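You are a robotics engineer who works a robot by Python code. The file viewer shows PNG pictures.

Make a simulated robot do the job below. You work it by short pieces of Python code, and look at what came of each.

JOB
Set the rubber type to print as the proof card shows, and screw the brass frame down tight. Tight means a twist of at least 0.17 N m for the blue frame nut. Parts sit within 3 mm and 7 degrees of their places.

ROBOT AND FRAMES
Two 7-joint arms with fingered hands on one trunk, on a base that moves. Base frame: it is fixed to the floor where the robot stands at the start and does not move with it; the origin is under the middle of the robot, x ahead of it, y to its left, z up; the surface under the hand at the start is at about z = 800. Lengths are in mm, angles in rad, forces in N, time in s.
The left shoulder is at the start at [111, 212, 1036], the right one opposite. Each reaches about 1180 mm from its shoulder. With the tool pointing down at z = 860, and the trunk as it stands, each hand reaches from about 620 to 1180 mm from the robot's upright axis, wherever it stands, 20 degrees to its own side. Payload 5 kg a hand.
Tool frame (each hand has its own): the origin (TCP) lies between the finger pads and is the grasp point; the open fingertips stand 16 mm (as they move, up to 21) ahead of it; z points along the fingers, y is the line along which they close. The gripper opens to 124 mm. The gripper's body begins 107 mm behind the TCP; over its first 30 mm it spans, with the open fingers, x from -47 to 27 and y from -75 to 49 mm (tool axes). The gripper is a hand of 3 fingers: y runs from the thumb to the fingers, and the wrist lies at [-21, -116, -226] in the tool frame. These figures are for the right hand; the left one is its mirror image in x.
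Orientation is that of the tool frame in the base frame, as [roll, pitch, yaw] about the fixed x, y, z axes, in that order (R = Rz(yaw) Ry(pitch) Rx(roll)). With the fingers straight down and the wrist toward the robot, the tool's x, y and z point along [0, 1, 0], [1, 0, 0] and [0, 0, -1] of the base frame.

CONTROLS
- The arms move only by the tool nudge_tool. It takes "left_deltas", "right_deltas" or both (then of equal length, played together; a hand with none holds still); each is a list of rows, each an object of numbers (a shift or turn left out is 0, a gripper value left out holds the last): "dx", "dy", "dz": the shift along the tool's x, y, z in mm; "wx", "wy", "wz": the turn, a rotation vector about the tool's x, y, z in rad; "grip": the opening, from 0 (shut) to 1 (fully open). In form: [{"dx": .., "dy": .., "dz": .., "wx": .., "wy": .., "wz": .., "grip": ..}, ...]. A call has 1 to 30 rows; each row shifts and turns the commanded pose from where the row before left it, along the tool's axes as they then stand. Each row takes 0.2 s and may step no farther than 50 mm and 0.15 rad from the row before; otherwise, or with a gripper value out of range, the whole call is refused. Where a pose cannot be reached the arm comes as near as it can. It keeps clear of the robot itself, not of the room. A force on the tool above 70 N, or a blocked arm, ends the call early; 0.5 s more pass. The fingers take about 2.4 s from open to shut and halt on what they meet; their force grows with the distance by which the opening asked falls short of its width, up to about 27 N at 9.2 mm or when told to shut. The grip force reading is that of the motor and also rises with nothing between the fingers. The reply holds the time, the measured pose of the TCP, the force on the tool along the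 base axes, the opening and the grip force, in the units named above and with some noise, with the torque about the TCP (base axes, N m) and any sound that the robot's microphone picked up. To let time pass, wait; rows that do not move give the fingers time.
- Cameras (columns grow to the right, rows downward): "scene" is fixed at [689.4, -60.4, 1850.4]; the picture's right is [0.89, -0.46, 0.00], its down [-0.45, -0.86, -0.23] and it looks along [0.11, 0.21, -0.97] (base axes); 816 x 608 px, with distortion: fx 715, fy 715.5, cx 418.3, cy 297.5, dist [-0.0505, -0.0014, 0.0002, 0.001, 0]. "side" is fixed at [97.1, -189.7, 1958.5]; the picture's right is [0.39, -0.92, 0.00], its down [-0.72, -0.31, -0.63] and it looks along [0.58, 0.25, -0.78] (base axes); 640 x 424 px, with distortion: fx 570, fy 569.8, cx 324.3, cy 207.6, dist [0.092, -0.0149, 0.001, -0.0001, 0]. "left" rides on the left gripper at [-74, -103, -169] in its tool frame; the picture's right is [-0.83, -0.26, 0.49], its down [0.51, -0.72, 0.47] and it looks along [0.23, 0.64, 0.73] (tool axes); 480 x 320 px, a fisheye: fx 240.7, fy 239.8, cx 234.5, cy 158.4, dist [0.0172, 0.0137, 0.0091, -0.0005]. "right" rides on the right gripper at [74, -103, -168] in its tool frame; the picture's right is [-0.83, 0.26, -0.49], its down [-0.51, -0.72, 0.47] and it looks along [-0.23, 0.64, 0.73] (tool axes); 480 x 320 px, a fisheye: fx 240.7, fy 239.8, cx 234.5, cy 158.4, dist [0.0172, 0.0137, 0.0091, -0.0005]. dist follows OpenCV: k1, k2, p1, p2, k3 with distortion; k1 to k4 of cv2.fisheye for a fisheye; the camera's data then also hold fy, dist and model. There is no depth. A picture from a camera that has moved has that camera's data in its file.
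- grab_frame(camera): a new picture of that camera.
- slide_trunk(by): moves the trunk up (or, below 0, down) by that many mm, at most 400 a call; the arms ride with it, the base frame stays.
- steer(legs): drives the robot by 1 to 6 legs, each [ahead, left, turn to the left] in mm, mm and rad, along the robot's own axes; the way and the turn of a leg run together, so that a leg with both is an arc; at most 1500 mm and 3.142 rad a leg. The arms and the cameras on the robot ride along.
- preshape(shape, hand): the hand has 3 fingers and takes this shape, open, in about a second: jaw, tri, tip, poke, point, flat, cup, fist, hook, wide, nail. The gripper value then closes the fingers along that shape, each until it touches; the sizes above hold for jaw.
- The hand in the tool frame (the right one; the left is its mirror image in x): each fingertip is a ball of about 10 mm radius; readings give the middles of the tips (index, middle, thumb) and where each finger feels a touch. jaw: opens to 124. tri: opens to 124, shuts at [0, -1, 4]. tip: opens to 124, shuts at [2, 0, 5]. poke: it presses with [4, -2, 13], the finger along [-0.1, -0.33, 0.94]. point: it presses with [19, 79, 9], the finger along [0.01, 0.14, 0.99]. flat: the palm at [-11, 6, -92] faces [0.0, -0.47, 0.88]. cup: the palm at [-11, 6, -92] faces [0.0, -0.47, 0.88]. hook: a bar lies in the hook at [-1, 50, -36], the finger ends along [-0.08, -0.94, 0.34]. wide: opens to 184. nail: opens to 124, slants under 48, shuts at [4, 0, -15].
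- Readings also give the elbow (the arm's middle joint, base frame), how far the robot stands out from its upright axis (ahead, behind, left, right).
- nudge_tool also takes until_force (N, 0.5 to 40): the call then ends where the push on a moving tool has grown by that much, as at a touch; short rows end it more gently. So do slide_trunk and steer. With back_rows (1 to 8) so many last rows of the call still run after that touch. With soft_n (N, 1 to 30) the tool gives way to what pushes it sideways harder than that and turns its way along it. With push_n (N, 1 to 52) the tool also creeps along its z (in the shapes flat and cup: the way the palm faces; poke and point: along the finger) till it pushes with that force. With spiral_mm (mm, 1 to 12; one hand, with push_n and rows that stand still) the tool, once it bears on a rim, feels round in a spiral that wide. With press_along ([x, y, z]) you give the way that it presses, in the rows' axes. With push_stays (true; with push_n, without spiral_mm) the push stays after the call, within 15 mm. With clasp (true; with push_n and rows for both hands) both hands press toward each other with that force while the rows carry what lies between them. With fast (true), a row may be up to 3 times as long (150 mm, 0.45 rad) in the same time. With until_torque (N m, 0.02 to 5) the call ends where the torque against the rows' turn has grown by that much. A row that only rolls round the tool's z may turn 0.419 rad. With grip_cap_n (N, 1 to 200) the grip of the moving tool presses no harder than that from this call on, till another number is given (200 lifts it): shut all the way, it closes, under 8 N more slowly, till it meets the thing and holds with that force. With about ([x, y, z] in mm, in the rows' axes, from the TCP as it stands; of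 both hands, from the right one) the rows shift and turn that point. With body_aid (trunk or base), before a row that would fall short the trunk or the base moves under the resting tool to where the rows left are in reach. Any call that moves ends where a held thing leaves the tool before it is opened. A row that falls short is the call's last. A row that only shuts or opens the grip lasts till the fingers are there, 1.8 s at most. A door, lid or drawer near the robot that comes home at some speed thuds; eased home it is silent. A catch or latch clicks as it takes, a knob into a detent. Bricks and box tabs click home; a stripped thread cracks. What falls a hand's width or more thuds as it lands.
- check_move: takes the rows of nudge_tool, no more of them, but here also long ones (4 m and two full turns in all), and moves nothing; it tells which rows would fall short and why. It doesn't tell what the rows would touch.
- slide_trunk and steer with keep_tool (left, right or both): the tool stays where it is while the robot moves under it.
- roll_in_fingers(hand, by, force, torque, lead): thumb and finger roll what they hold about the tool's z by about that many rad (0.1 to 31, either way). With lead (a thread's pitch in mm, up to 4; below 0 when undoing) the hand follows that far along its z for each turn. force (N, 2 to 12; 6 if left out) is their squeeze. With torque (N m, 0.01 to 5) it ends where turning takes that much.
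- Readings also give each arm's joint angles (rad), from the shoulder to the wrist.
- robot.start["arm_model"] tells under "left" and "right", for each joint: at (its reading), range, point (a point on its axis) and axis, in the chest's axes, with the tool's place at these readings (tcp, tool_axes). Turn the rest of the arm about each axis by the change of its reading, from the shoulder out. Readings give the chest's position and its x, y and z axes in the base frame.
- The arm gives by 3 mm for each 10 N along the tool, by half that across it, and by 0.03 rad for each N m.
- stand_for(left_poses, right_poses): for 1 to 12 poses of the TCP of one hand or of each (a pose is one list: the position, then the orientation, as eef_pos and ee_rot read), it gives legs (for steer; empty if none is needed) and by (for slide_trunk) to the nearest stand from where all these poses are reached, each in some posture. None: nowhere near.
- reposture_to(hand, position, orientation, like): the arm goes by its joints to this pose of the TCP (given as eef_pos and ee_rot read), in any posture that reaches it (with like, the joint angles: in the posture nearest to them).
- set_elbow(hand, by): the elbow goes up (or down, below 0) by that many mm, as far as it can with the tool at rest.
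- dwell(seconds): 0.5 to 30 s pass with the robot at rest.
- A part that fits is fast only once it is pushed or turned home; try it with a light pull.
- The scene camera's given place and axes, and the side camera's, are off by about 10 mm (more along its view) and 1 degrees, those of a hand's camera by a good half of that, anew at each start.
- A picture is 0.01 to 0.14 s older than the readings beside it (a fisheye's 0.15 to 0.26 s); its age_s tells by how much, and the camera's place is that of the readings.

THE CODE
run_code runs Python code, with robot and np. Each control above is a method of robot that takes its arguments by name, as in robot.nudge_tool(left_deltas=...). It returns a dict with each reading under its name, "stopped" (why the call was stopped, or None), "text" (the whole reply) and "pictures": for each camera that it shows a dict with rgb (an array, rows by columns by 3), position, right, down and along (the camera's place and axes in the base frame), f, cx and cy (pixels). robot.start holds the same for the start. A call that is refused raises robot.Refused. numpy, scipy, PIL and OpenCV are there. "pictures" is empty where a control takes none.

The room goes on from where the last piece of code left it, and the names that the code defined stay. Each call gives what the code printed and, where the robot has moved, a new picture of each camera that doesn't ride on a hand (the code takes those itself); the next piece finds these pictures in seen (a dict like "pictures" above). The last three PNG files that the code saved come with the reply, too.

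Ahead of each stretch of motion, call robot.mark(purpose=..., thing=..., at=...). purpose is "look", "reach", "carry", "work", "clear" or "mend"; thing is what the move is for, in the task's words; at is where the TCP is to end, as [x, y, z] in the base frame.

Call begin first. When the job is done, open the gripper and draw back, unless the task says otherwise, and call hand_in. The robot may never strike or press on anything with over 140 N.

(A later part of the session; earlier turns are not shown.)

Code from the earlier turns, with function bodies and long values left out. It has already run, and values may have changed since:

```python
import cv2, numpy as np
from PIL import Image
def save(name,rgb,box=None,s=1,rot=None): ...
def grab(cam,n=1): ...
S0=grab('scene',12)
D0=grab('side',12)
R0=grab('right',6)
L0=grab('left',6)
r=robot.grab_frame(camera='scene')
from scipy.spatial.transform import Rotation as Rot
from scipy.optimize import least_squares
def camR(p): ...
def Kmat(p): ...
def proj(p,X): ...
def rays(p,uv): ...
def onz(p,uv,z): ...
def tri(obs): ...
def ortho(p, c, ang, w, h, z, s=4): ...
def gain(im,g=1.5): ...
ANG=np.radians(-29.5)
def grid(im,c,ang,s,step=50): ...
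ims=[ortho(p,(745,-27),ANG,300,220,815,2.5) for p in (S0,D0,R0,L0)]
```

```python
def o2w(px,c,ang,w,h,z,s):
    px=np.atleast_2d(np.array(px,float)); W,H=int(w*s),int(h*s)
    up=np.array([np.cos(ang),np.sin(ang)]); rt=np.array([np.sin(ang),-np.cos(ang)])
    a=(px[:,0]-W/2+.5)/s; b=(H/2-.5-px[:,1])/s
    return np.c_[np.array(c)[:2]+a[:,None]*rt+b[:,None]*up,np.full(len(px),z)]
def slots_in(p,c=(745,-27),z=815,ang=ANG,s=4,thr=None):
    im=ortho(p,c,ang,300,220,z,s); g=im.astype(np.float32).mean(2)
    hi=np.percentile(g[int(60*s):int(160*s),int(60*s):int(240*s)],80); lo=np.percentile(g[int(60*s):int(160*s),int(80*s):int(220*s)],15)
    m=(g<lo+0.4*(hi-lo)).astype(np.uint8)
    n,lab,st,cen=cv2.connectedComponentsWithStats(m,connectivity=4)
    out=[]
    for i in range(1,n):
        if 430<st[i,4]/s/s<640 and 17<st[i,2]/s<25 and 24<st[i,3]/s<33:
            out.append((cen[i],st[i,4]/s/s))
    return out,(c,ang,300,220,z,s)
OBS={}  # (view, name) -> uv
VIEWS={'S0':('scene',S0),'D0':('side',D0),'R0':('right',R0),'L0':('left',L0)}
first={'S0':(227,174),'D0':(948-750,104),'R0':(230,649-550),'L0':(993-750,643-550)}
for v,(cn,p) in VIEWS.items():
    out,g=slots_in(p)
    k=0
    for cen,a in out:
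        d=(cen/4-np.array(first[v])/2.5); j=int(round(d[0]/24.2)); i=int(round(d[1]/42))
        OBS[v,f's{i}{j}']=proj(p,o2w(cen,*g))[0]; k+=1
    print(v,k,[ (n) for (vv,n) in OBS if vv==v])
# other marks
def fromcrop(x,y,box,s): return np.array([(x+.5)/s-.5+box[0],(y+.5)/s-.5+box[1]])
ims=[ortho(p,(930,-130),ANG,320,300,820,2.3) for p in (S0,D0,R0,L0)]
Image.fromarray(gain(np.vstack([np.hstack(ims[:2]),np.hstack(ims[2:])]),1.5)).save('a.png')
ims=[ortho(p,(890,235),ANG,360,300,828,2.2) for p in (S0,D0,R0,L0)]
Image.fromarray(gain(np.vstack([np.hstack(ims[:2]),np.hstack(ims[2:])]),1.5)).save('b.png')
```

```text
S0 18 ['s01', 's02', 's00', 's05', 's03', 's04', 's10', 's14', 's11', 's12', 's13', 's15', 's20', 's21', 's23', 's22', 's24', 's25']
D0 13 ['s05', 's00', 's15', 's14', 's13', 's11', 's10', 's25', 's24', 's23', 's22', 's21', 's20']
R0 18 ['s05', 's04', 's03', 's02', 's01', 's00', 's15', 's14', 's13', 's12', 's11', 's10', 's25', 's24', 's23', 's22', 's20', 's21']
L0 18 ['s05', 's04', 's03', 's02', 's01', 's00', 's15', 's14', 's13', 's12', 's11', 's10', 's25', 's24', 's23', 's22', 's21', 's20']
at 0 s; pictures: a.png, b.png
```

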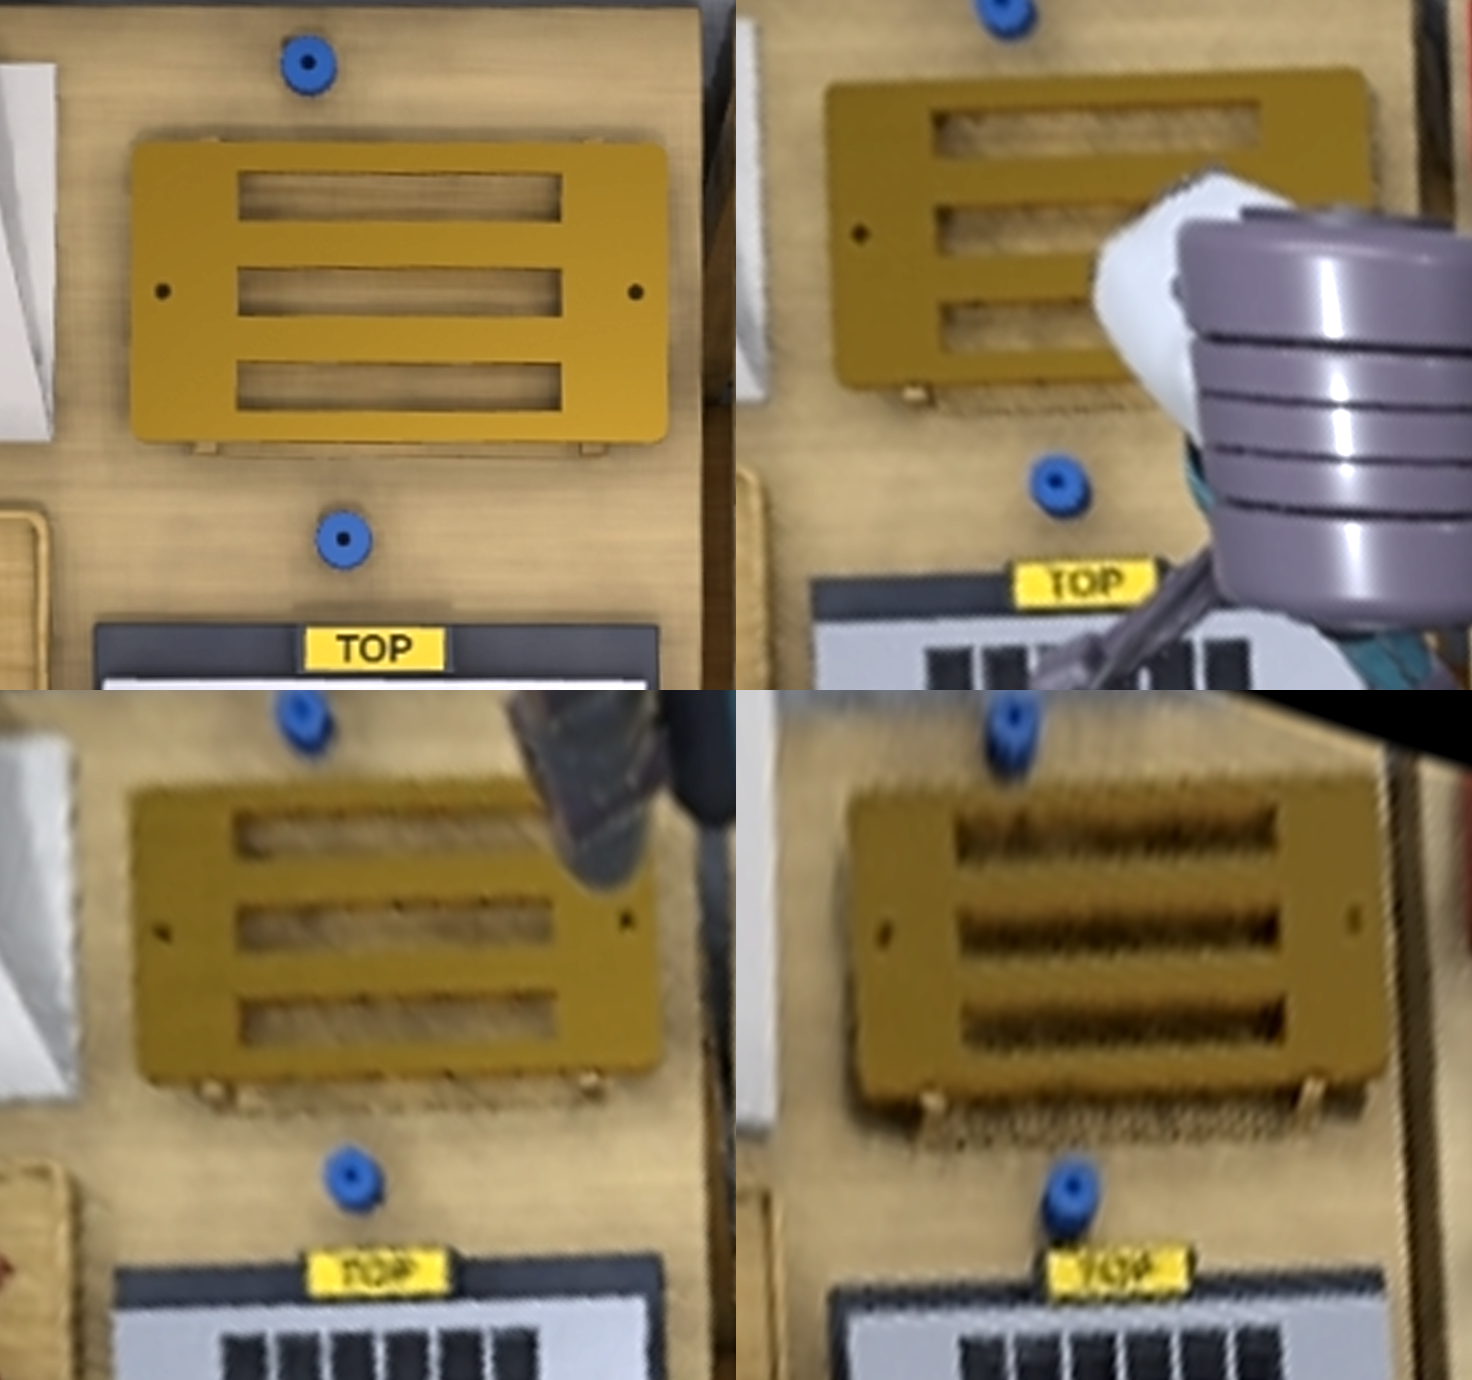

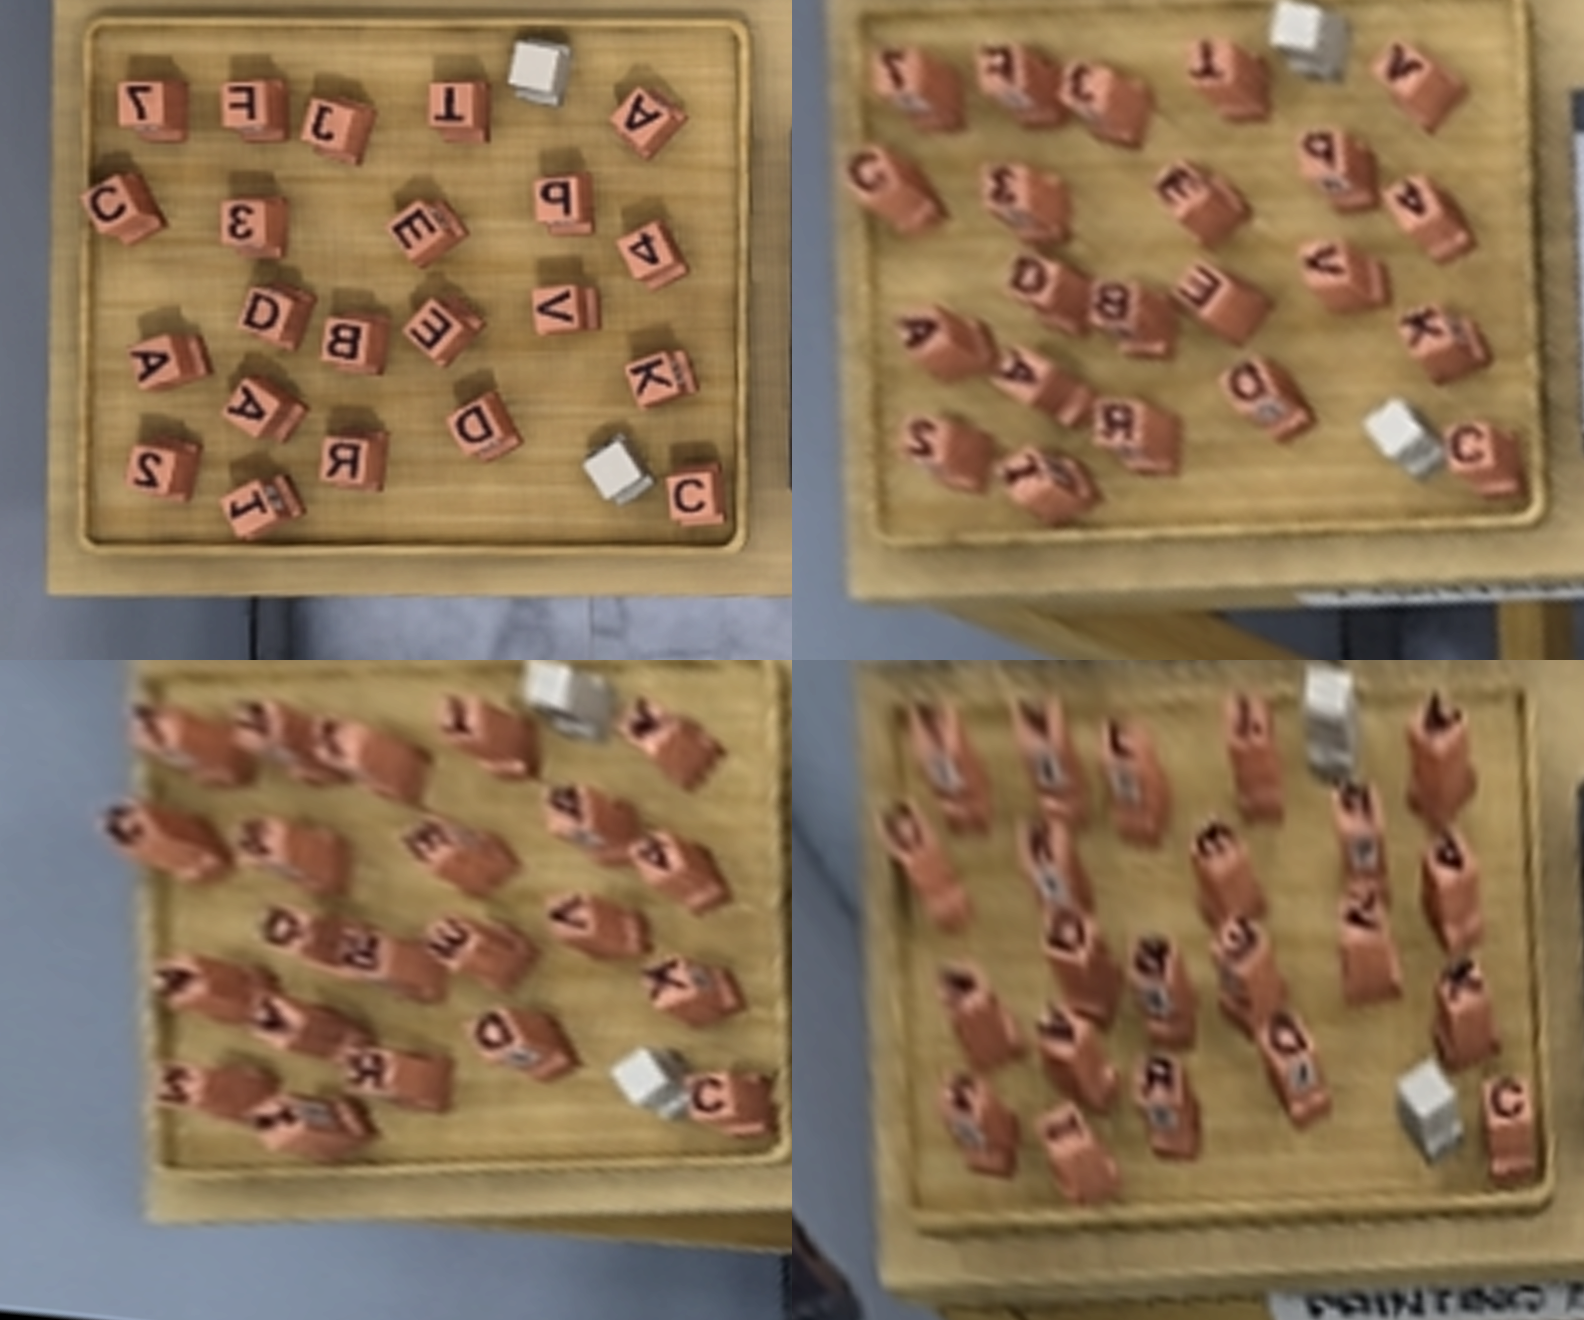

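```python
gA=((930,-130),ANG,320,300,820,2.3); gB=((890,235),ANG,360,300,828,2.2)
offA={'S0':(0,0),'D0':(736,0),'R0':(0,690),'L0':(736,690)}; offB={'S0':(0,0),'D0':(792,0),'R0':(0,660),'L0':(792,660)}
mA={'hL':[(163,291),(860,233),(163,932),(884,934)],'hR':[(635.5,292),None,(627,919),(1354,920)],
    'n1':[(343.5,539),(1056,481),(350,1175),(1074,1185)],'n2':[(308,62),None,(300,714),(1015,716)],'top':[(374.5,649),(1085,583),(377,1272),(1119,1270)]}
mB={'7':[(137,101),(893,68),(150,725),(926,722)],'F':[(241,100),(998,65),(256,721),(1035,718)],'J':[(323,124),(1081,85),(334,738),(1118,742)],
'T':[(450,105),(1208,63),(460,717),(1243,719)],'A1':[(640,117),(1398,70),(641,719),(1437,718)],'C1':[(107,204),(868,170),(121,825),(901,828)],
'3':[(241,221),(1001,186),(256,838),(1040,838)],'E1':[(414,231),(1176,190),(427,842),(1216,844)],'P':[(556,197),(1320,149),(564,803),(1355,803)],
'4':[(645,250),(1411,200),(653,853),(1447,855)],'D1':[(262,312),(1028,275),(282,928),(1066,935)],'B':[(344,342),(1112,301),(361,952),(1152,958)],
'E2':[(432,328),(1199,286),(447,940),(1240,940)],'V':[(554,307),(1323,262),(567,914),(1361,915)],'A2':[(150,364),(915,333),(175,980),(957,982)],
'A3':[(248,405),(1018,370),(270,1020),(1056,1022)],'K':[(650,376),(1422,327),(664,977),(1462,980)],'D2':[(474,426),(1248,384),(494,1031),(1283,1033)],
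'2':[(149,468),(921,437),(174,1086),(958,1095)],'R':[(344,459),(1117,421),(368,1067),(1155,1075)],'1':[(247,510),(1022,477),(275,1122),(1062,1125)],
'C2':[(689,496),(1466,445),(706,1096),(1506,1098)],'b1':[(534,64),(1293,24),(548,682),(1327,688)],'b2':[(611,469),(1391,425),(638,1076),(1423,1085)],
'tFL':[(47,595),(850,598),(148,1222),(880,1285)]}
vn=['S0','D0','R0','L0']
for M,g,off in ((mA,gA,offA),(mB,gB,offB)):
    for n,l in M.items():
        for v,px in zip(vn,l):
            if px is None: continue
            OBS[v,n]=proj(VIEWS[v][1],o2w(np.array(px)-off[v],*g))[0]
SIG={}
for (v,n) in OBS: SIG[v,n]=0.15 if (n[0]=='s' and len(n)==3) else 0.5
CORR={c:np.zeros(6) for c in ('scene','side','left','right')}
def corrcam(p,x):
    R=camR(p); q=dict(p)
    q['position']=p['position']+R@x[:3]; R2=R@Rot.from_rotvec(x[3:6]).as_matrix()
    q['right'],q['down'],q['along']=R2[:,0],R2[:,1],R2[:,2]; return q
def slotpos(h,i,j):
    # h: x,y,z,ang,px,py
    up=np.array([np.cos(h[3]),np.sin(h[3]),0]); rt=np.array([np.sin(h[3]),-np.cos(h[3]),0])
    return np.array(h[:3])+rt*(j-2.5)*h[4]+up*(1-i)*h[5]
letters=[n for n in mB if n not in('tFL','b1','b2')]
def run_ba(verbose=True):
    global CORR,PTS,HOLD,ZL
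    names=sorted({n for (v,n) in OBS if not(n[0]=='s' and len(n)==3)})
    cams=['scene','side','left','right']
    x0=[CORR[c] for c in cams]+[np.array([745,-27,815,ANG,24,42,828.])]
    for n in names:
        ob=[(corrcam(VIEWS[v][1],CORR[VIEWS[v][0]]),OBS[v,nn]) for (v,nn) in OBS if nn==n]
        x0.append(tri(ob))
    x0=np.concatenate(x0)
    byv={v:[n for (vv,n) in OBS if vv==v] for v in VIEWS}
    def unpack(x):
        C={c:x[6*i:6*i+6] for i,c in enumerate(cams)}; h=x[24:31]
        Pn={n:x[31+3*i:34+3*i] for i,n in enumerate(names)}
        for i in range(3):
            for j in range(6): Pn[f's{i}{j}']=slotpos(h,i,j)
        return C,h,Pn
    def res(x):
        C,h,Pn=unpack(x); r=[]
        for v,(cn,p) in VIEWS.items():
            if not byv[v]: continue
            q=corrcam(p,C[cn]); uv=proj(q,[Pn[n] for n in byv[v]])
            r.append(((uv-np.array([OBS[v,n] for n in byv[v]]))/np.array([SIG[v,n] for n in byv[v]])[:,None]).ravel())
        for c in cams:
            k=1 if c in('scene','side') else 0.55
            r.append(C[c]/(k*np.array([6,6,10,.01,.01,.01])))
        r.append([(Pn[n][2]-h[6])/0.3 for n in letters])
        r.append([(Pn['hL'][2]-Pn['hR'][2])/0.3,(Pn['n1'][2]-Pn['n2'][2])/0.3,(Pn['b1'][2]-Pn['b2'][2])/0.3])
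        return np.concatenate(r)
    s=least_squares(res,x0,loss='soft_l1',x_scale='jac')
    CORR,h,PTS=unpack(s.x); HOLD=h[:6]; ZL=h[6]
    cov=np.linalg.inv(s.jac.T@s.jac)
    if verbose:
        np.set_printoptions(precision=3,suppress=True,linewidth=150)
        print('cost',s.cost,len(s.fun)); 
        for c in cams: print(c,CORR[c][:3],np.degrees(CORR[c][3:]))
        print('holder',h,np.degrees(h[3]),'sd',np.sqrt(np.diag(cov))[24:31])
        for n in names: print(n,PTS[n].round(1))
run_ba()
```

```text
cost 30.482489027166928 419
scene [4.344 2.938 7.452] [-0.339  0.591 -2.309]
side [-1.189  1.172 11.59 ] [-0.372  0.304 -0.076]
left [-2.926  0.915  3.855] [0.399 0.512 0.07 ]
right [  2.771   1.175 -12.648] [ 0.212 -0.216 -0.314]
holder [758.791 -42.938 828.477  -0.48   23.567  41.261 840.112] -27.512177770534297 sd [6.464 3.711 8.313 0.005 0.278 0.496 8.248]
1 [851.9 313.5 840.1]
2 [888.4 344.4 840.1]
3 [967.9 257.9 840.1]
4 [873.9 104.4 840.1]
7 [1036.8  274.8  840.1]
A1 [927.8  79.3 840.1]
A2 [929.7 322.3 840.1]
A3 [893.4 292.3 840.1]
B [898.9 241.4 840.1]
C1 [1002.2  307.4  840.1]
C2 [767.2 136.8 840.1]
D1 [927.3 268.  840.1]
D2 [839.1 207.3 840.1]
E1 [928.5 191.6 840.1]
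E2 [886.2 204.2 840.1]
F [1015.7  233.3  840.1]
J [989.7 205.8 840.1]
K [822.7 127.6 840.1]
P [913.3 128.6 840.1]
R [852.5 265.3 840.1]
T [971.2 152.  840.1]
V [869.5 151.7 840.1]
b1 [971.9 111.5 834.2]
b2 [794.5 163.4 834.2]
hL [1010.2  -70.2  824.3]
hR [ 916.1 -251.3  824.3]
n1 [879.7 -90.2 820.6]
n2 [1071.2 -171.7  820.5]
tFL [864.9 425.2 806. ]
top [829.8 -80.2 829.6]
at 0 s; pictures: none, as the robot has not moved
```

```python
import inspect
def run_ba(verbose=True,extra=None):
    global CORR,PTS,HOLD,ZL
    names=sorted({n for (v,n) in OBS if not(n[0]=='s' and len(n)==3)})
    cams=['scene','side','left','right']
    x0=[CORR[c] for c in cams]+[np.r_[HOLD,ZL]]
    for n in names:
        ob=[(corrcam(VIEWS[v][1],CORR[VIEWS[v][0]]),OBS[v,nn]) for (v,nn) in OBS if nn==n]
        x0.append(PTS[n] if n in PTS else tri(ob))
    x0=np.concatenate(x0)
    byv={v:[n for (vv,n) in OBS if vv==v] for v in VIEWS}
    def unpack(x):
        C={c:x[6*i:6*i+6] for i,c in enumerate(cams)}; h=x[24:31]
        Pn={n:x[31+3*i:34+3*i] for i,n in enumerate(names)}
        for i in range(3):
            for j in range(6): Pn[f's{i}{j}']=slotpos(h,i,j)
        return C,h,Pn
    def res(x):
        C,h,Pn=unpack(x); r=[]
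        for v,(cn,p) in VIEWS.items():
            if not byv[v]: continue
            q=corrcam(p,C[cn]); uv=proj(q,[Pn[n] for n in byv[v]])
            r.append(((uv-np.array([OBS[v,n] for n in byv[v]]))/np.array([SIG[v,n] for n in byv[v]])[:,None]).ravel())
        for c in cams:
            k=1 if c in('scene','side') else 0.55
            r.append(C[c]/(k*np.array([7,7,14,.015,.015,.015])))
        r.append([(Pn[n][2]-h[6])/0.3 for n in letters])
        r.append([(Pn['hL'][2]-Pn['hR'][2])/0.3,(Pn['n1'][2]-Pn['n2'][2])/0.3,(Pn['b1'][2]-Pn['b2'][2])/0.3,(h[4]-24)/0.01,(h[5]-42)/0.02])
        return np.concatenate(r)
    s=least_squares(res,x0,loss='soft_l1',x_scale='jac')
    CORR,h,PTS=unpack(s.x); HOLD=h[:6]; ZL=h[6]
    cov=np.linalg.inv(s.jac.T@s.jac)
    if verbose:
        print('cost',s.cost,len(s.fun)); 
        for c in cams: print(c,CORR[c][:3],np.degrees(CORR[c][3:]))
        print('holder',h,np.degrees(h[3]),'sd',np.sqrt(np.diag(cov))[24:31])
        print({n:PTS[n].round(1).tolist() for n in names if n not in letters})
run_ba()
S=corrcam(S0,CORR['scene']); D=corrcam(D0,CORR['side']); Rc=corrcam(R0,CORR['right']); Lc=corrcam(L0,CORR['left'])
def toT(X):
    X=np.atleast_2d(X); a=HOLD[3]; d=X[:,:2]-HOLD[:2]
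    return np.c_[d@[np.sin(a),-np.cos(a)],d@[np.cos(a),np.sin(a)],X[:,2]]
print('wall foot',toT(onz(S,[(0,188),(200,193),(360,199)],0)))
print('table corners',toT(onz(S,[(371,130),(350,532),(698,541)],800)))
for a,b in (((698,61),(349,57)),((716,307),(441,125)),((561,336),(390,214)),((558,121),(309,144))):
    print('card',toT(tri([(S,a),(D,b)])))
print('robot',toT([[0,0,0],[111,212,1036],[111,-212,1036],[247.7,670.8,990]]))
print({n:toT(PTS[n])[0].round(0).tolist() for n in PTS if n[0]!='s'})
print(np.linalg.norm(PTS['hL']-PTS['hR']))
```

```text
cost 27.326021983669737 421
scene [8.272 1.066 2.543] [-0.313  0.812 -2.331]
side [0.318 0.88  2.717] [-0.342  0.377 -0.091]
left [-4.954  3.302 10.943] [0.413 0.54  0.087]
right [ 4.414  2.027 -5.721] [ 0.205 -0.187 -0.304]
holder [767.545 -45.201 815.733  -0.481  23.999  42.002 827.544] -27.536041193012252 sd [4.984 4.436 5.746 0.006 0.01  0.019 5.811]
{'b1': [984.7, 112.0, 821.5], 'b2': [804.0, 164.8, 821.5], 'hL': [1023.8, -73.1, 811.4], 'hR': [927.8, -257.5, 811.4], 'n1': [890.7, -93.4, 807.6], 'n2': [1086.0, -176.6, 807.6], 'tFL': [875.8, 431.3, 792.7], 'top': [839.9, -83.2, 816.9]}
wall foot [[ -651.186 -1196.626     0.   ]
 [ -655.966  -635.328    -0.   ]
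 [ -655.744  -194.932     0.   ]]
table corners [[-467.823 -122.72   800.   ]
 [ 144.664 -122.5    800.   ]
 [ 143.482  371.744  800.   ]]
card [[-470.423  311.515 1033.328]]
card [[-144.769  314.184 1029.129]]
card [[-144.124  178.145  801.623]]
card [[-501.225  187.571  775.367]]
robot [[ 314.761 -701.494    0.   ]
 [  75.46  -701.077 1036.   ]
 [ 451.429 -505.059 1036.   ]
 [-394.565 -791.968  990.   ]]
{'1': [-366.0, -84.0, 828.0], '2': [-411.0, -65.0, 828.0], '3': [-370.0, 47.0, 828.0], '4': [-187.0, 35.0, 828.0], '7': [-418.0, 102.0, 828.0], 'A1': [-190.0, 95.0, 828.0], 'A2': [-410.0, -17.0, 828.0], 'A3': [-366.0, -36.0, 828.0], 'B': [-323.0, -7.0, 828.0], 'C1': [-431.0, 55.0, 828.0], 'C2': [-166.0, -77.0, 828.0], 'D1': [-360.0, 6.0, 828.0], 'D2': [-264.0, -45.0, 828.0], 'E1': [-292.0, 43.0, 828.0], 'E2': [-283.0, -1.0, 828.0], 'F': [-370.0, 102.0, 828.0], 'J': [-333.0, 92.0, 828.0], 'K': [-184.0, -23.0, 828.0], 'P': [-228.0, 59.0, 828.0], 'R': [-322.0, -60.0, 828.0], 'T': [-276.0, 100.0, 827.0], 'V': [-228.0, 8.0, 828.0], 'b1': [-240.0, 120.0, 822.0], 'b2': [-203.0, -65.0, 822.0], 'hL': [-94.0, 240.0, 811.0], 'hR': [114.0, 240.0, 811.0], 'n1': [-14.0, 131.0, 808.0], 'n2': [-31.0, 343.0, 808.0], 'tFL': [-473.0, -124.0, 793.0], 'top': [0.0, 82.0, 817.0]}
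207.9139695465232
at 0 s; pictures: none, as the robot has not moved
```

```python
AM=robot.start['arm_model']
def rotm(ax,a):
    x,y,z=ax; c=np.cos(a); s=np.sin(a); C=1-c
    return np.array([[c+x*x*C,x*y*C-z*s,x*z*C+y*s],[y*x*C+z*s,c+y*y*C,y*z*C-x*s],[z*x*C-y*s,z*y*C+x*s,c+z*z*C]])
AMX={}
for h in AM:
    m=AM[h]; ax=np.array(m['axis']); ax/=np.linalg.norm(ax,axis=1)[:,None]
    U,_,Vt=np.linalg.svd(np.array(m['tool_axes']).T)
    AMX[h]=dict(at=np.array(m['at']),rng=np.array(m['range']),pt=np.array(m['point']),ax=ax,tcp=np.array(m['tcp']),R=U@Vt)
def fk(h,q,ch):
    m=AMX[h]; R=ch[1].copy(); t=ch[0].copy(); P=[];A=[]
    for i in range(7):
        P.append(R@m['pt'][i]+t); A.append(R@m['ax'][i])
        Ri=rotm(m['ax'][i],q[i]-m['at'][i]); t=t+R@(m['pt'][i]-Ri@m['pt'][i]); R=R@Ri
    return R@m['tcp']+t,R@m['R'],np.array(P),np.array(A)
CH0=(np.array(robot.start['chest position']),np.array(robot.start['chest axes']).T)
for h in AM: print(fk(h,AMX[h]['at'],CH0)[:3])
def Rdown(psi):
    # tool y along base angle psi, z down
    y=np.array([np.cos(psi),np.sin(psi),0]); z=np.array([0,0,-1.]); return np.array([np.cross(y,z),y,z]).T
def ik(h,p,R,q0,ch,it=60,marg=0.03):
    q=np.array(q0,float); lo=AMX[h]['rng'][:,0]+marg; hi=AMX[h]['rng'][:,1]-marg
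    for k in range(it):
        t,Rt,P,A=fk(h,q,ch)
        e=np.r_[(p-t)/300,Rot.from_matrix(R@Rt.T).as_rotvec()]
        if np.linalg.norm(e)<1e-3: return q,0
        J=np.vstack([np.cross(A,t-P).T/300,A.T])
        free=np.ones(7,bool)
        for _ in range(3):
            Jf=J*free; dq=Jf.T@np.linalg.solve(Jf@Jf.T+1e-3*np.eye(6),e)
            bad=((q<=lo+1e-9)&(dq<0))|((q>=hi-1e-9)&(dq>0))
            if not bad.any(): break
            free&=~bad
        mx=np.abs(dq).max()
        if mx>0.4: dq*=0.4/mx
        q=np.clip(q+dq,lo,hi)
    return q,np.linalg.norm(e)
def fromT(u,v,z):
    a=HOLD[3]; return np.r_[HOLD[:2]+u*np.array([np.sin(a),-np.cos(a)])+v*np.array([np.cos(a),np.sin(a)]),z]
def sweep(h,p,ch,q0):
    q,e=ik(h,p,Rdown(0),q0,ch,200)
    if e>0: return None
    out=[]
    for sg in(-1,1):
        qq=q; last=0
        for d in range(5,360,5):
            q2,e=ik(h,p,Rdown(np.radians(sg*d)),qq,ch)
            if e>0 or np.abs(q2-qq).max()>0.6: break
            qq=q2; last=sg*d
        out.append(last+27)
    return out,q.round(2)
for dz in(0,150,300):
    ch=(CH0[0]+[0,0,dz],CH0[1])
    for h in('left','right'):
        for nm,(u,v) in dict(C1=(-431,55),A3=(-366,-36),A1=(-190,95),C2=(-166,-77),hold=(0,0),frame=(10,240)).items():
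            print(dz,h,nm,sweep(h,fromT(u,v,830),ch,AMX[h]['at']))
```

```text
(array([ 547.35 ,  385.6  , 1072.907]), array([[-0.,  1., -0.],
       [ 1.,  0., -0.],
       [-0., -0., -1.]]), array([[ 110.616,  127.5  , 1036.104],
       [ 110.616,  211.3  , 1036.104],
       [ 144.488,  349.2  , 1014.891],
       [ 247.701,  668.9  ,  991.983],
       [ 321.43 ,  602.4  , 1098.845],
       [ 431.683,  407.   , 1298.408],
       [ 464.803,  407.   , 1254.487]]))
(array([ 628.455, -191.   , 1094.074]), array([[-0.   ,  1.   ,  0.001],
       [ 1.   ,  0.   , -0.   ],
       [-0.   ,  0.001, -1.   ]]), array([[ 110.616, -128.4  , 1036.104],
       [ 110.616, -212.1  , 1036.104],
       [ 205.555, -319.7  , 1031.344],
       [ 446.957, -554.2  , 1045.401],
       [ 488.871, -453.5  , 1142.116],
       [ 512.507, -212.3  , 1319.544],
       [ 545.626, -212.3  , 1275.623]]))
0 left C1 ([-48, 132], array([ 1.84,  0.57, -0.71,  1.21,  0.76, -1.37,  0.33]))
0 left A3 ([-123, 187], array([ 1.68,  0.72, -0.66,  1.62,  0.79, -1.5 ,  0.52]))
0 left A1 ([-103, 152], array([ 1.85,  0.43, -0.91,  1.5 ,  0.67, -1.54,  0.76]))
0 left C2 ([-193, 152], array([ 1.69,  0.69, -0.82,  2.02,  0.74, -1.71,  0.92]))
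0 left hold ([-203, 147], array([ 1.85,  0.39, -1.06,  1.91,  0.67, -1.8 ,  1.15]))
0 left frame ([-58, 87], array([ 2.02,  0.01, -1.1 ,  1.07,  0.62, -1.45,  0.9 ]))
0 right C1 None
0 right A3 ([-13, 77], array([ 2.11, -0.15, -1.28,  1.04, -2.43,  1.47, -2.03]))
0 right A1 ([-68, 67], array([ 2.02,  0.23, -1.17,  1.35, -2.42,  1.49, -2.17]))
0 right C2 ([-273, 87], array([ 2.  ,  0.26, -1.25,  1.77, -2.41,  1.73, -1.85]))
0 right hold ([-278, 77], array([ 1.89,  0.6 , -1.1 ,  1.99, -2.36,  1.69, -2.  ]))
0 right frame ([-93, 52], array([ 1.94,  0.56, -1.02,  1.4 , -2.32,  1.39, -2.46]))
150 left C1 ([-43, 127], array([ 1.66,  0.54, -0.7 ,  1.16,  0.69, -1.19,  0.33]))
150 left A3 ([-123, 187], array([ 1.48,  0.7 , -0.66,  1.58,  0.67, -1.31,  0.51]))
150 left A1 ([-93, 152], array([ 1.66,  0.42, -0.92,  1.46,  0.53, -1.37,  0.76]))
150 left C2 ([-198, 132], array([ 1.44,  0.67, -0.83,  1.98,  0.53, -1.53,  0.89]))
150 left hold ([-203, 127], array([ 1.62,  0.4 , -1.1 ,  1.87,  0.45, -1.64,  1.13]))
150 left frame ([-58, 82], array([ 1.85, -0.  , -1.12,  1.01,  0.49, -1.3 ,  0.92]))
150 right C1 None
150 right A3 ([-8, 77], array([ 1.93, -0.16, -1.35,  0.98, -2.56,  1.33, -1.99]))
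150 right A1 ([-63, 67], array([ 1.85,  0.23, -1.23,  1.31, -2.55,  1.34, -2.13]))
150 right C2 ([-268, 87], array([ 1.81,  0.27, -1.34,  1.73, -2.6 ,  1.58, -1.83]))
150 right hold ([-273, 82], array([ 1.69,  0.62, -1.18,  1.95, -2.57,  1.52, -1.98]))
150 right frame ([-88, 52], array([ 1.78,  0.55, -1.07,  1.36, -2.43,  1.21, -2.42]))
300 left C1 ([-23, 112], array([ 1.55,  0.47, -0.7 ,  0.98,  0.63, -0.95,  0.28]))
300 left A3 ([-83, 172], array([ 1.34,  0.64, -0.68,  1.43,  0.56, -1.08,  0.49]))
300 left A1 ([-73, 132], array([ 1.5 ,  0.37, -0.91,  1.31,  0.4 , -1.16,  0.75]))
300 left C2 ([-188, 132], array([ 1.24,  0.62, -0.84,  1.83,  0.35, -1.3 ,  0.87]))
300 left hold ([-198, 107], array([ 1.4 ,  0.37, -1.1 ,  1.73,  0.24, -1.43,  1.09]))
300 left frame ([-38, 67], array([ 1.71, -0.07, -1.13,  0.8 ,  0.37, -1.07,  0.92]))
300 right C1 None
300 right A3 ([7, 72], array([ 1.78, -0.23, -1.4 ,  0.76, -2.67,  1.11, -1.97]))
300 right A1 ([-48, 67], array([ 1.71,  0.19, -1.28,  1.14, -2.67,  1.13, -2.1 ]))
300 right C2 ([-288, 92], array([ 1.64,  0.25, -1.4 ,  1.58, -2.78,  1.4 , -1.82]))
300 right hold ([-303, 82], array([ 1.52,  0.59, -1.25,  1.81, -2.76,  1.32, -1.96]))
300 right frame ([-68, 52], array([ 1.65,  0.49, -1.12,  1.2 , -2.52,  0.99, -2.4 ]))
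at 0 s; pictures: none, as the robot has not moved
```

```python
import PIL, os, sys
from PIL import ImageFont, ImageDraw
print(PIL.__version__, os.cpu_count())
for f in ('LiberationSans-Bold.ttf','DejaVuSans-Bold.ttf','Arial Bold.ttf'):
    try: ImageFont.truetype(f,40); print('have',f)
    except Exception as e: print('no',f)
TH0=dict(P=0,J=-18,D2=30,A1=137,V=-90,K=105,E1=125,E2=-50,D1=160,C1=-150,C2=180,A2=-75,A3=-120,b1=-10,b2=35,T=180,F=0,B=-5,R=-3)
TH0.update({'2':-10,'4':-150,'1':115,'7':0,'3':-3})
tiles=[]
for n in TH0:
    im=gain(ortho(S,PTS[n][:2],HOLD[3]+np.radians(TH0[n]),44,44,PTS[n][2],5.5),1.3)
    cv2.putText(im,n,(4,18),0,0.6,(255,255,255),2); 
    cv2.rectangle(im,(121-55,121-55),(121+55,121+55),(0,255,0),1)
    tiles.append(im)
Image.fromarray(np.vstack([np.hstack(tiles[i*6:i*6+6]) for i in range(4)])).save('a.png')
```

```text
12.3.0 2
no LiberationSans-Bold.ttf
no DejaVuSans-Bold.ttf
no Arial Bold.ttf
at 0 s; pictures: a.png
```

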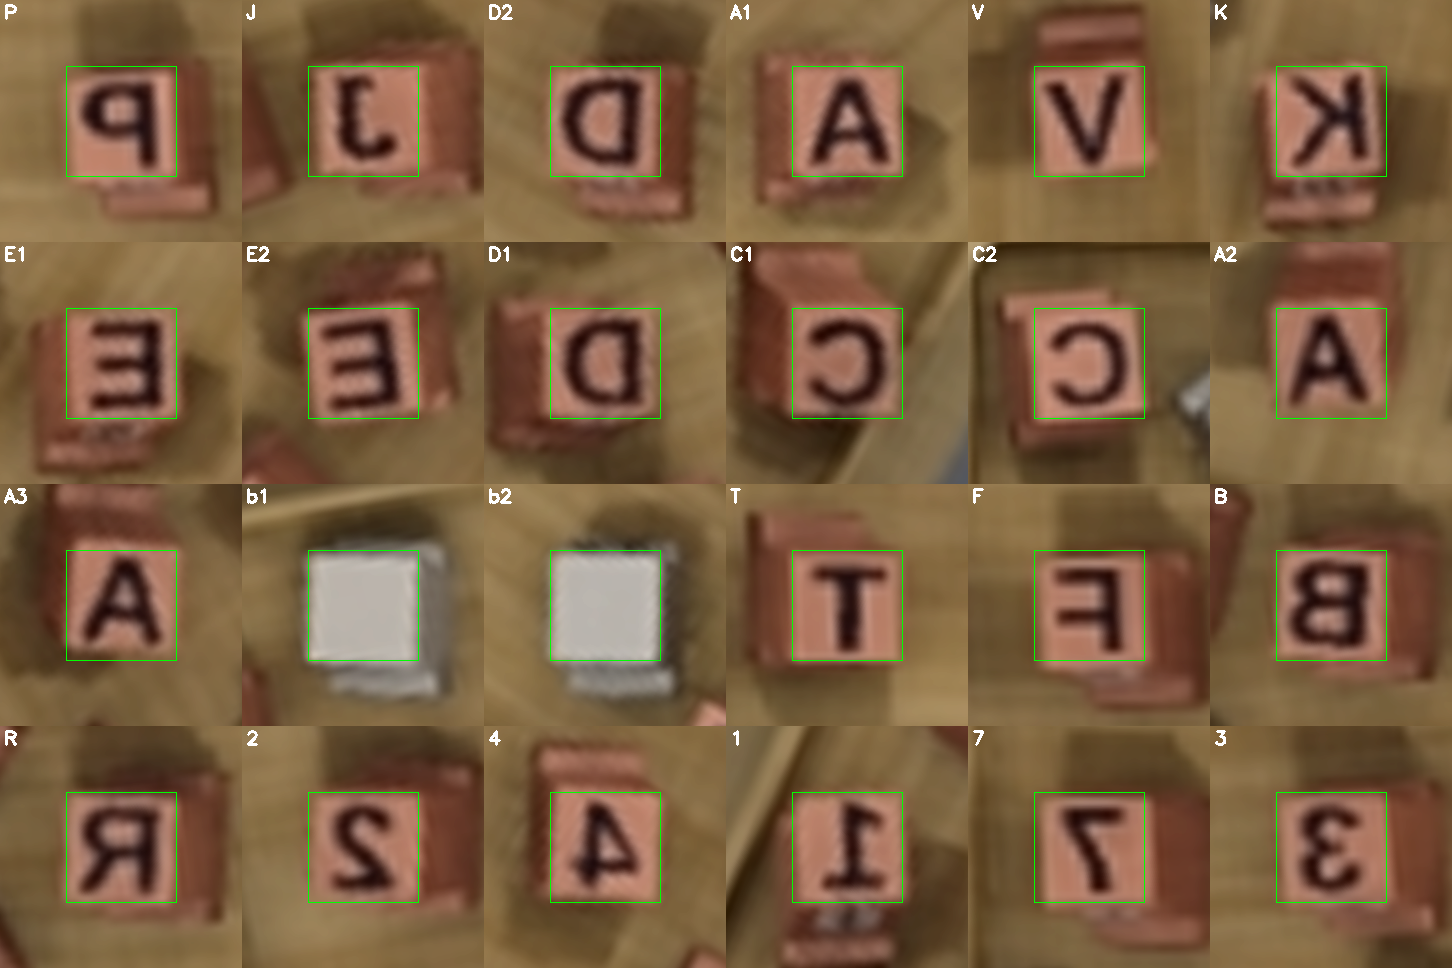

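```python
# glyphs from the card
def cardpx(x,y): # from rotated crop b.png (box 545,50,730,345, s=4, rot 1)
    X=(185*4-1)-y; Y=x
    return np.array([(X+.5)/4-.5+545,(Y+.5)/4-.5+50])
cc=np.array([cardpx(190,201),cardpx(920,157),cardpx(1002,499),cardpx(347,518)],np.float32)
und=cv2.undistortPoints(cc.reshape(-1,1,2),Kmat(S0),S0['dist'],P=Kmat(S0)).reshape(-1,2)
Hc=cv2.getPerspectiveTransform(und.astype(np.float32),np.float32([[0,0],[1200,0],[1200,750],[0,750]]))
card=cv2.warpPerspective(cv2.undistort(S0['rgb'],Kmat(S0),S0['dist']),Hc,(1200,750),flags=cv2.INTER_CUBIC)
g=card[...,0].astype(float); m=(g<0.5*(np.median(g)+np.percentile(g,5))).astype(np.uint8)
n,lab,st,cen=cv2.connectedComponentsWithStats(m)
L=[(round(cen[i][1]//250),cen[i][0],i) for i in range(1,n) if st[i,4]>3000]; L.sort()
GLY={}
for ch,(r_,x_,i) in zip('PACKED21DECJAVA4',L):
    x,y,w,h,a=st[i]; print(ch,st[i],end='; ')
    if ch in GLY: continue
    G=np.zeros((256,256),np.float32); sub=(lab[y:y+h,x:x+w]==i).astype(np.float32)[:,::-1]
    G[128-h//2:128-h//2+h,128-w//2:128-w//2+w]=sub; GLY[ch]=cv2.GaussianBlur(G,(0,0),1.5)
Image.fromarray(np.vstack([card,np.repeat((cv2.resize(np.hstack(list(GLY.values())),(1200,110))*255).astype(np.uint8)[...,None],3,2)])).save('a.png')
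```

```text
P [   62    43   135   176 12119]; A [  243    48   141   166 10546]; C [  428    45   143   173 10085]; K [  621    47   137   168 11301]; E [  811    41   133   180 13270]; D [  995    47   137   167 12381]; 2 [  71  280  112  176 9911]; 1 [ 264  279  110  178 8346]; D [  621   286   138   167 12684]; E [  811   280   134   178 13242]; C [  991   283   141   171 10009]; J [  69  517  108  176 8463]; A [  242   525   143   165 10843]; V [  428   516   148   179 10238]; A [  617   523   142   168 10627]; 4 [ 1001   519   126   177 10396];
at 0 s; pictures: a.png
```

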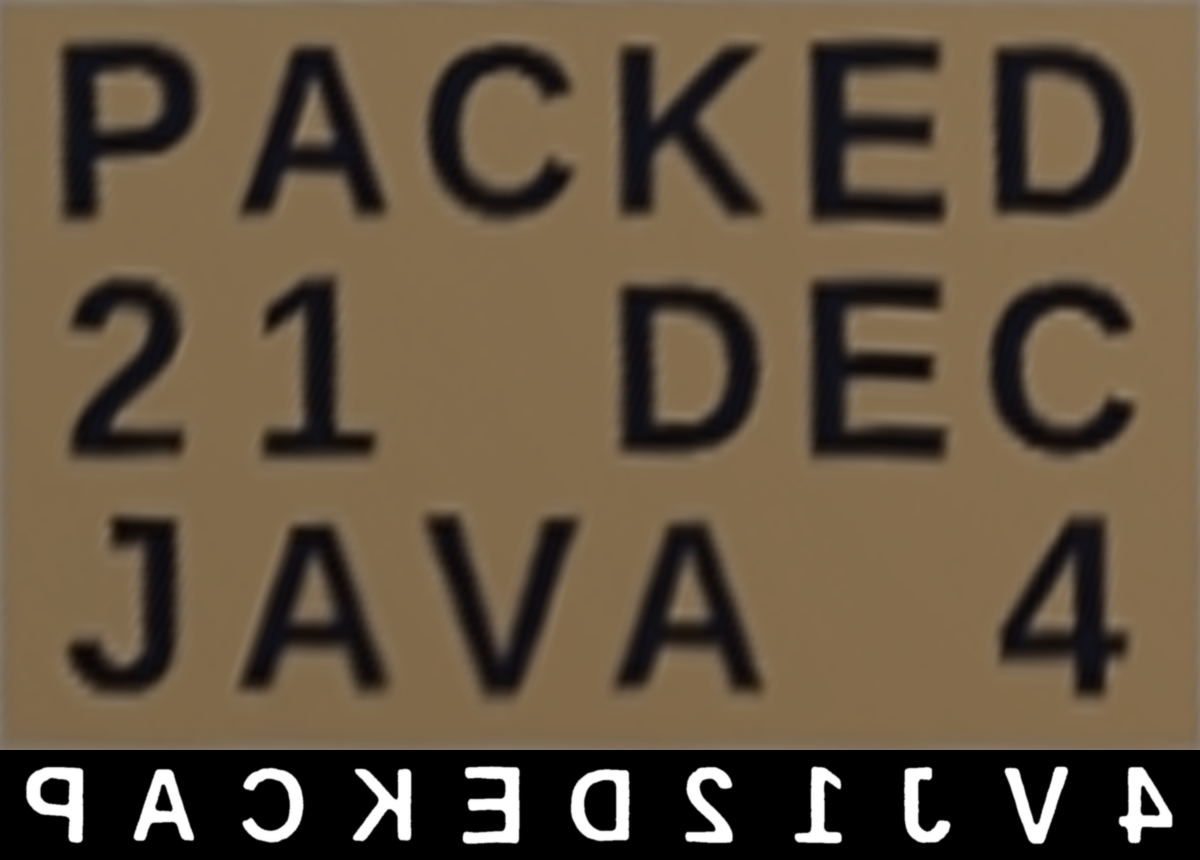

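```python
DIM=dict(w=20.,d=20.,L=28.,H=32.,hf=6.,gx=0.095,gy=0.092,Hb=26.,blur=0.55)
def boxfaces(x0,x1,y0,y1,z0,z1):
    return [([(x0,y0,z1),(x1,y0,z1),(x1,y1,z1),(x0,y1,z1)],(0,0,1)),
            ([(x1,y0,z0),(x1,y1,z0),(x1,y1,z1),(x1,y0,z1)],(1,0,0)),
            ([(x0,y0,z0),(x0,y1,z0),(x0,y1,z1),(x0,y0,z1)],(-1,0,0)),
            ([(x0,y1,z0),(x1,y1,z0),(x1,y1,z1),(x0,y1,z1)],(0,1,0)),
            ([(x0,y0,z0),(x1,y0,z0),(x1,y0,z1),(x0,y0,z1)],(0,-1,0))]
def cover(uv,X,Y,ss):
    a=np.sum(uv[:,0]*np.roll(uv[:,1],-1)-uv[:,1]*np.roll(uv[:,0],-1)); sg=1 if a>0 else -1
    c=np.ones_like(X)
    for i in range(len(uv)):
        p,q=uv[i],uv[(i+1)%len(uv)]; e=q-p; e=e/(np.hypot(*e)+1e-9)*sg
        c=np.minimum(c,np.clip(((Y-p[1])*e[0]-(X-p[0])*e[1])*ss+.5,0,1))
    return c.astype(np.float32)
def piece_layers(cam,pos,R,name,win,dim,ss=3):
    x0,y0,x1,y1=win
    X,Y=np.meshgrid(x0+(np.arange((x1-x0)*ss)+.5)/ss-.5,y0+(np.arange((y1-y0)*ss)+.5)/ss-.5)
    X=X.astype(np.float32);Y=Y.astype(np.float32)
    H=dim['Hb'] if name[0]=='b' else dim['H']; w,d,L,hf=dim['w']/2,dim['d']/2,dim['L']/2,dim['hf']
    cl=R.T@(cam['position']-pos); lay={}
    def cov(vs): return cover(proj(cam,np.array(vs)@R.T+pos),X,Y,ss)
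    for k,(vs,nn) in enumerate(boxfaces(-w,w,-d,d,-H+hf,0)):
        if (cl-vs[0])@nn>0: lay['b%d'%k]=cov(vs)
    tot=np.clip(sum(lay.values()),0,1)
    for k,(vs,nn) in enumerate(boxfaces(-w,w,-L,L,-H,-H+hf)):
        if (cl-vs[0])@nn>0:
            c=np.minimum(cov(vs),1-tot)
            if k in(1,2): lay['b%d'%k]=lay['b%d'%k]+c
            elif k==0:
                sd=cov([(-w*2,0,-H+hf),(w*2,0,-H+hf),(w*2,2*L,-H+hf),(-w*2,2*L,-H+hf)]); lay['f0a']=c*sd; lay['f0b']=c*(1-sd)
            else: lay['f%d'%k]=c
    tot=np.clip(sum(lay.values()),0,1)
    if name[0]!='b':
        if 'b4' in lay:
            c=cov([(-6.5,-d,-3),(6.5,-d,-3),(6.5,-d,-16),(-6.5,-d,-16)]); lay['lab']=c; lay['b4']=np.clip(lay['b4']-c,0,1)
        if name[0] in GLY and 'b0' in lay:
            q=np.array([(-10,10,0),(10,10,0),(10,-10,0),(-10,-10,0)],float)
            uv=(proj(cam,q@R.T+pos)-[x0-.5,y0-.5])*ss-.5
            src=np.c_[127.5+q[:,0]/dim['gx'],127.5-q[:,1]/dim['gy']]
            Hm=cv2.getPerspectiveTransform(src.astype(np.float32),uv.astype(np.float32))
            c=cv2.warpPerspective(cv2.GaussianBlur(GLY[name[0]],(0,0),2),Hm,X.shape[::-1],flags=cv2.INTER_LINEAR)*lay['b0']
            lay['g']=c; lay['b0']=lay['b0']-c
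    return lay,tot,X,Y
def down(a,ss,blur):
    a=cv2.GaussianBlur(a,(0,0),blur*ss,borderType=cv2.BORDER_REPLICATE); return a[ss//2::ss,ss//2::ss]
def Rpiece(yaw): return np.array([[np.sin(yaw),np.cos(yaw),0],[-np.cos(yaw),np.sin(yaw),0],[0,0,1.]])
def piece_win(cam,pos,R,pad=5):
    q=np.array([(x,y,z) for x in(-10,10) for y in(-14,14) for z in(0,-32)],float); uv=proj(cam,q@R.T+pos)
    h,w=cam['rgb'].shape[:2]
    return (max(0,int(uv[:,0].min())-pad),max(0,int(uv[:,1].min())-pad),min(w,int(uv[:,0].max())+pad+2),min(h,int(uv[:,1].max())+pad+2))
class PF:
    def __init__(s,cam,name,pos,R,dim=None,occ=None,nsec=10):
        s.cam,s.name=cam,name; s.win=piece_win(cam,pos,R); x0,y0,x1,y1=s.win
        lay,tot,X,Y=piece_layers(cam,pos,R,name,s.win,dim or DIM)
        s.mask=cv2.dilate((tot[1::3,1::3]>.5).astype(np.uint8),cv2.getStructuringElement(cv2.MORPH_ELLIPSE,(7,7)))>0
        if occ is not None: s.mask&=~occ[y0:y1,x0:x1]
        cx,cy=(X*tot).sum()/tot.sum(),(Y*tot).sum()/tot.sum()
        a=np.arctan2(Y[1::3,1::3]-cy,X[1::3,1::3]-cx)/(2*np.pi)*nsec
        s.sec=[np.clip(1-np.abs((a-k+nsec/2)%nsec-nsec/2),0,1)[s.mask] for k in range(nsec)]
        s.img=cam['rgbf'][y0:y1,x0:x1]; s.y=s.img[s.mask]
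    def res(s,pos,R,dim=None,show=False):
        dim=dim or DIM
        lay,tot,X,Y=piece_layers(s.cam,pos,R,s.name,s.win,dim)
        A=[down(v,3,dim['blur'])[s.mask] for v in lay.values()]; bg=down(1-tot,3,dim['blur'])[s.mask]
        A=np.array(A+[bg*k for k in s.sec]).T.astype(float)
        ym=s.y.mean(0); c=np.linalg.solve(A.T@A+0.02*np.eye(A.shape[1]),A.T@(s.y-ym))
        f=A@c+ym
        if show:
            o=np.zeros_like(s.img); o[s.mask]=f; return o
        return (f-s.y).ravel()
def fit_tray(cam,n,pos,yaw,dim=None):
    for it in range(2):
        pf=PF(cam,n,pos,Rpiece(yaw),dim)
        f=lambda x:pf.res(pos+[x[0]-100,x[1]-100,0],Rpiece(yaw+np.radians(x[2]-100)),dim)
        r=least_squares(f,[100.,100,100],diff_step=0.002,loss='soft_l1',f_scale=10,max_nfev=12)
        pos=pos+[r.x[0]-100,r.x[1]-100,0]; yaw+=np.radians(r.x[2]-100)
    return pos,yaw,pf,np.sqrt(np.mean(r.fun**2))
import time; t0=time.time()
PC={}
for n in TH0:
    pos,yaw,pf,e=fit_tray(S,n,PTS[n].copy(),HOLD[3]+np.radians(TH0[n])); PC[n]=[pos,yaw]
use=['P','J','D2','A1','V','K','E1','E2','C2','A2','b1','b2','4','2']
keys=['w','d','L','H','hf','gx','gy','Hb','blur']
for it in range(2):
    pfs={n:PF(S,n,PC[n][0],Rpiece(PC[n][1])) for n in use}
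    def f(x):
        dm=dict(zip(keys,x[:9]))
        return np.concatenate([pfs[n].res(PC[n][0]+Rpiece(0)@[0,0,0],Rpiece(PC[n][1]),dm) for n in use])
    r=least_squares(f,[DIM[k] for k in keys],diff_step=0.01,loss='soft_l1',f_scale=10,max_nfev=8,x_scale='jac')
    DIM=dict(zip(keys,r.x)); print({k:round(v,3) for k,v in DIM.items()},time.time()-t0)
    tiles=[]
    for n in TH0:
        pos,yaw,pf,e=fit_tray(S,n,*PC[n]); PC[n]=[pos,yaw]
        tiles.append(np.hstack([cv2.resize(np.clip(a*1.3,0,255).astype(np.uint8),(180,180),interpolation=cv2.INTER_CUBIC) for a in(pf.img,pf.res(pos,Rpiece(yaw),show=True))]))
        if it: print(n,toT(pos)[0].round(1),round(np.degrees(yaw-HOLD[3]),1),round(e,1))
Image.fromarray(np.vstack([np.hstack(tiles[i*4:i*4+4]) for i in range(6)])).save('a.png')
```

```text
{'w': np.float64(19.805), 'd': np.float64(19.589), 'L': np.float64(27.702), 'H': np.float64(30.24), 'hf': np.float64(9.707), 'gx': np.float64(0.098), 'gy': np.float64(0.089), 'Hb': np.float64(24.972), 'blur': np.float64(0.46)} 15.950676679611206
{'w': np.float64(19.79), 'd': np.float64(19.546), 'L': np.float64(27.611), 'H': np.float64(30.148), 'hf': np.float64(9.87), 'gx': np.float64(0.098), 'gy': np.float64(0.089), 'Hb': np.float64(24.546), 'blur': np.float64(0.458)} 26.838801383972168
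P [-227.7   57.9  827.5] 3.7 6.1
J [-332.    91.8  827.5] -15.9 6.8
D2 [-264.2  -45.6  827.6] 27.9 6.8
A1 [-190.    95.4  827.6] 139.0 7.2
V [-227.7    8.4  827.5] -84.4 5.8
K [-183.9  -23.3  827.5] 109.5 7.7
E1 [-291.7   43.7  827.5] 126.2 6.4
E2 [-283.5   -1.2  827.6] -42.8 7.4
D1 [-359.5    5.7  827.5] 161.7 7.3
C1 [-430.7   55.   827.6] -150.6 7.4
C2 [-166.   -76.7  827.6] 186.1 5.8
A2 [-409.5  -16.4  827.6] -72.0 6.6
A3 [-365.2  -37.2  827.6] -124.2 5.9
b1 [-239.9  119.   821.5] -11.6 5.2
b2 [-202.5  -65.1  821.5] 33.3 5.1
T [-275.5  100.6  827.5] 178.7 16.5
F [-369.3  100.6  827.5] 1.1 15.6
B [-322.6   -6.2  827.6] -2.4 17.6
R [-322.5  -60.3  827.5] -6.0 16.8
2 [-410.6  -65.3  827.5] -10.8 6.9
4 [-187.1   34.5  827.5] -153.7 5.2
1 [-366.   -82.7  827.6] 117.0 8.5
7 [-416.2  100.8  827.5] 0.7 14.8
3 [-369.1   47.5  827.6] -2.1 14.5
at 0 s; pictures: a.png
```

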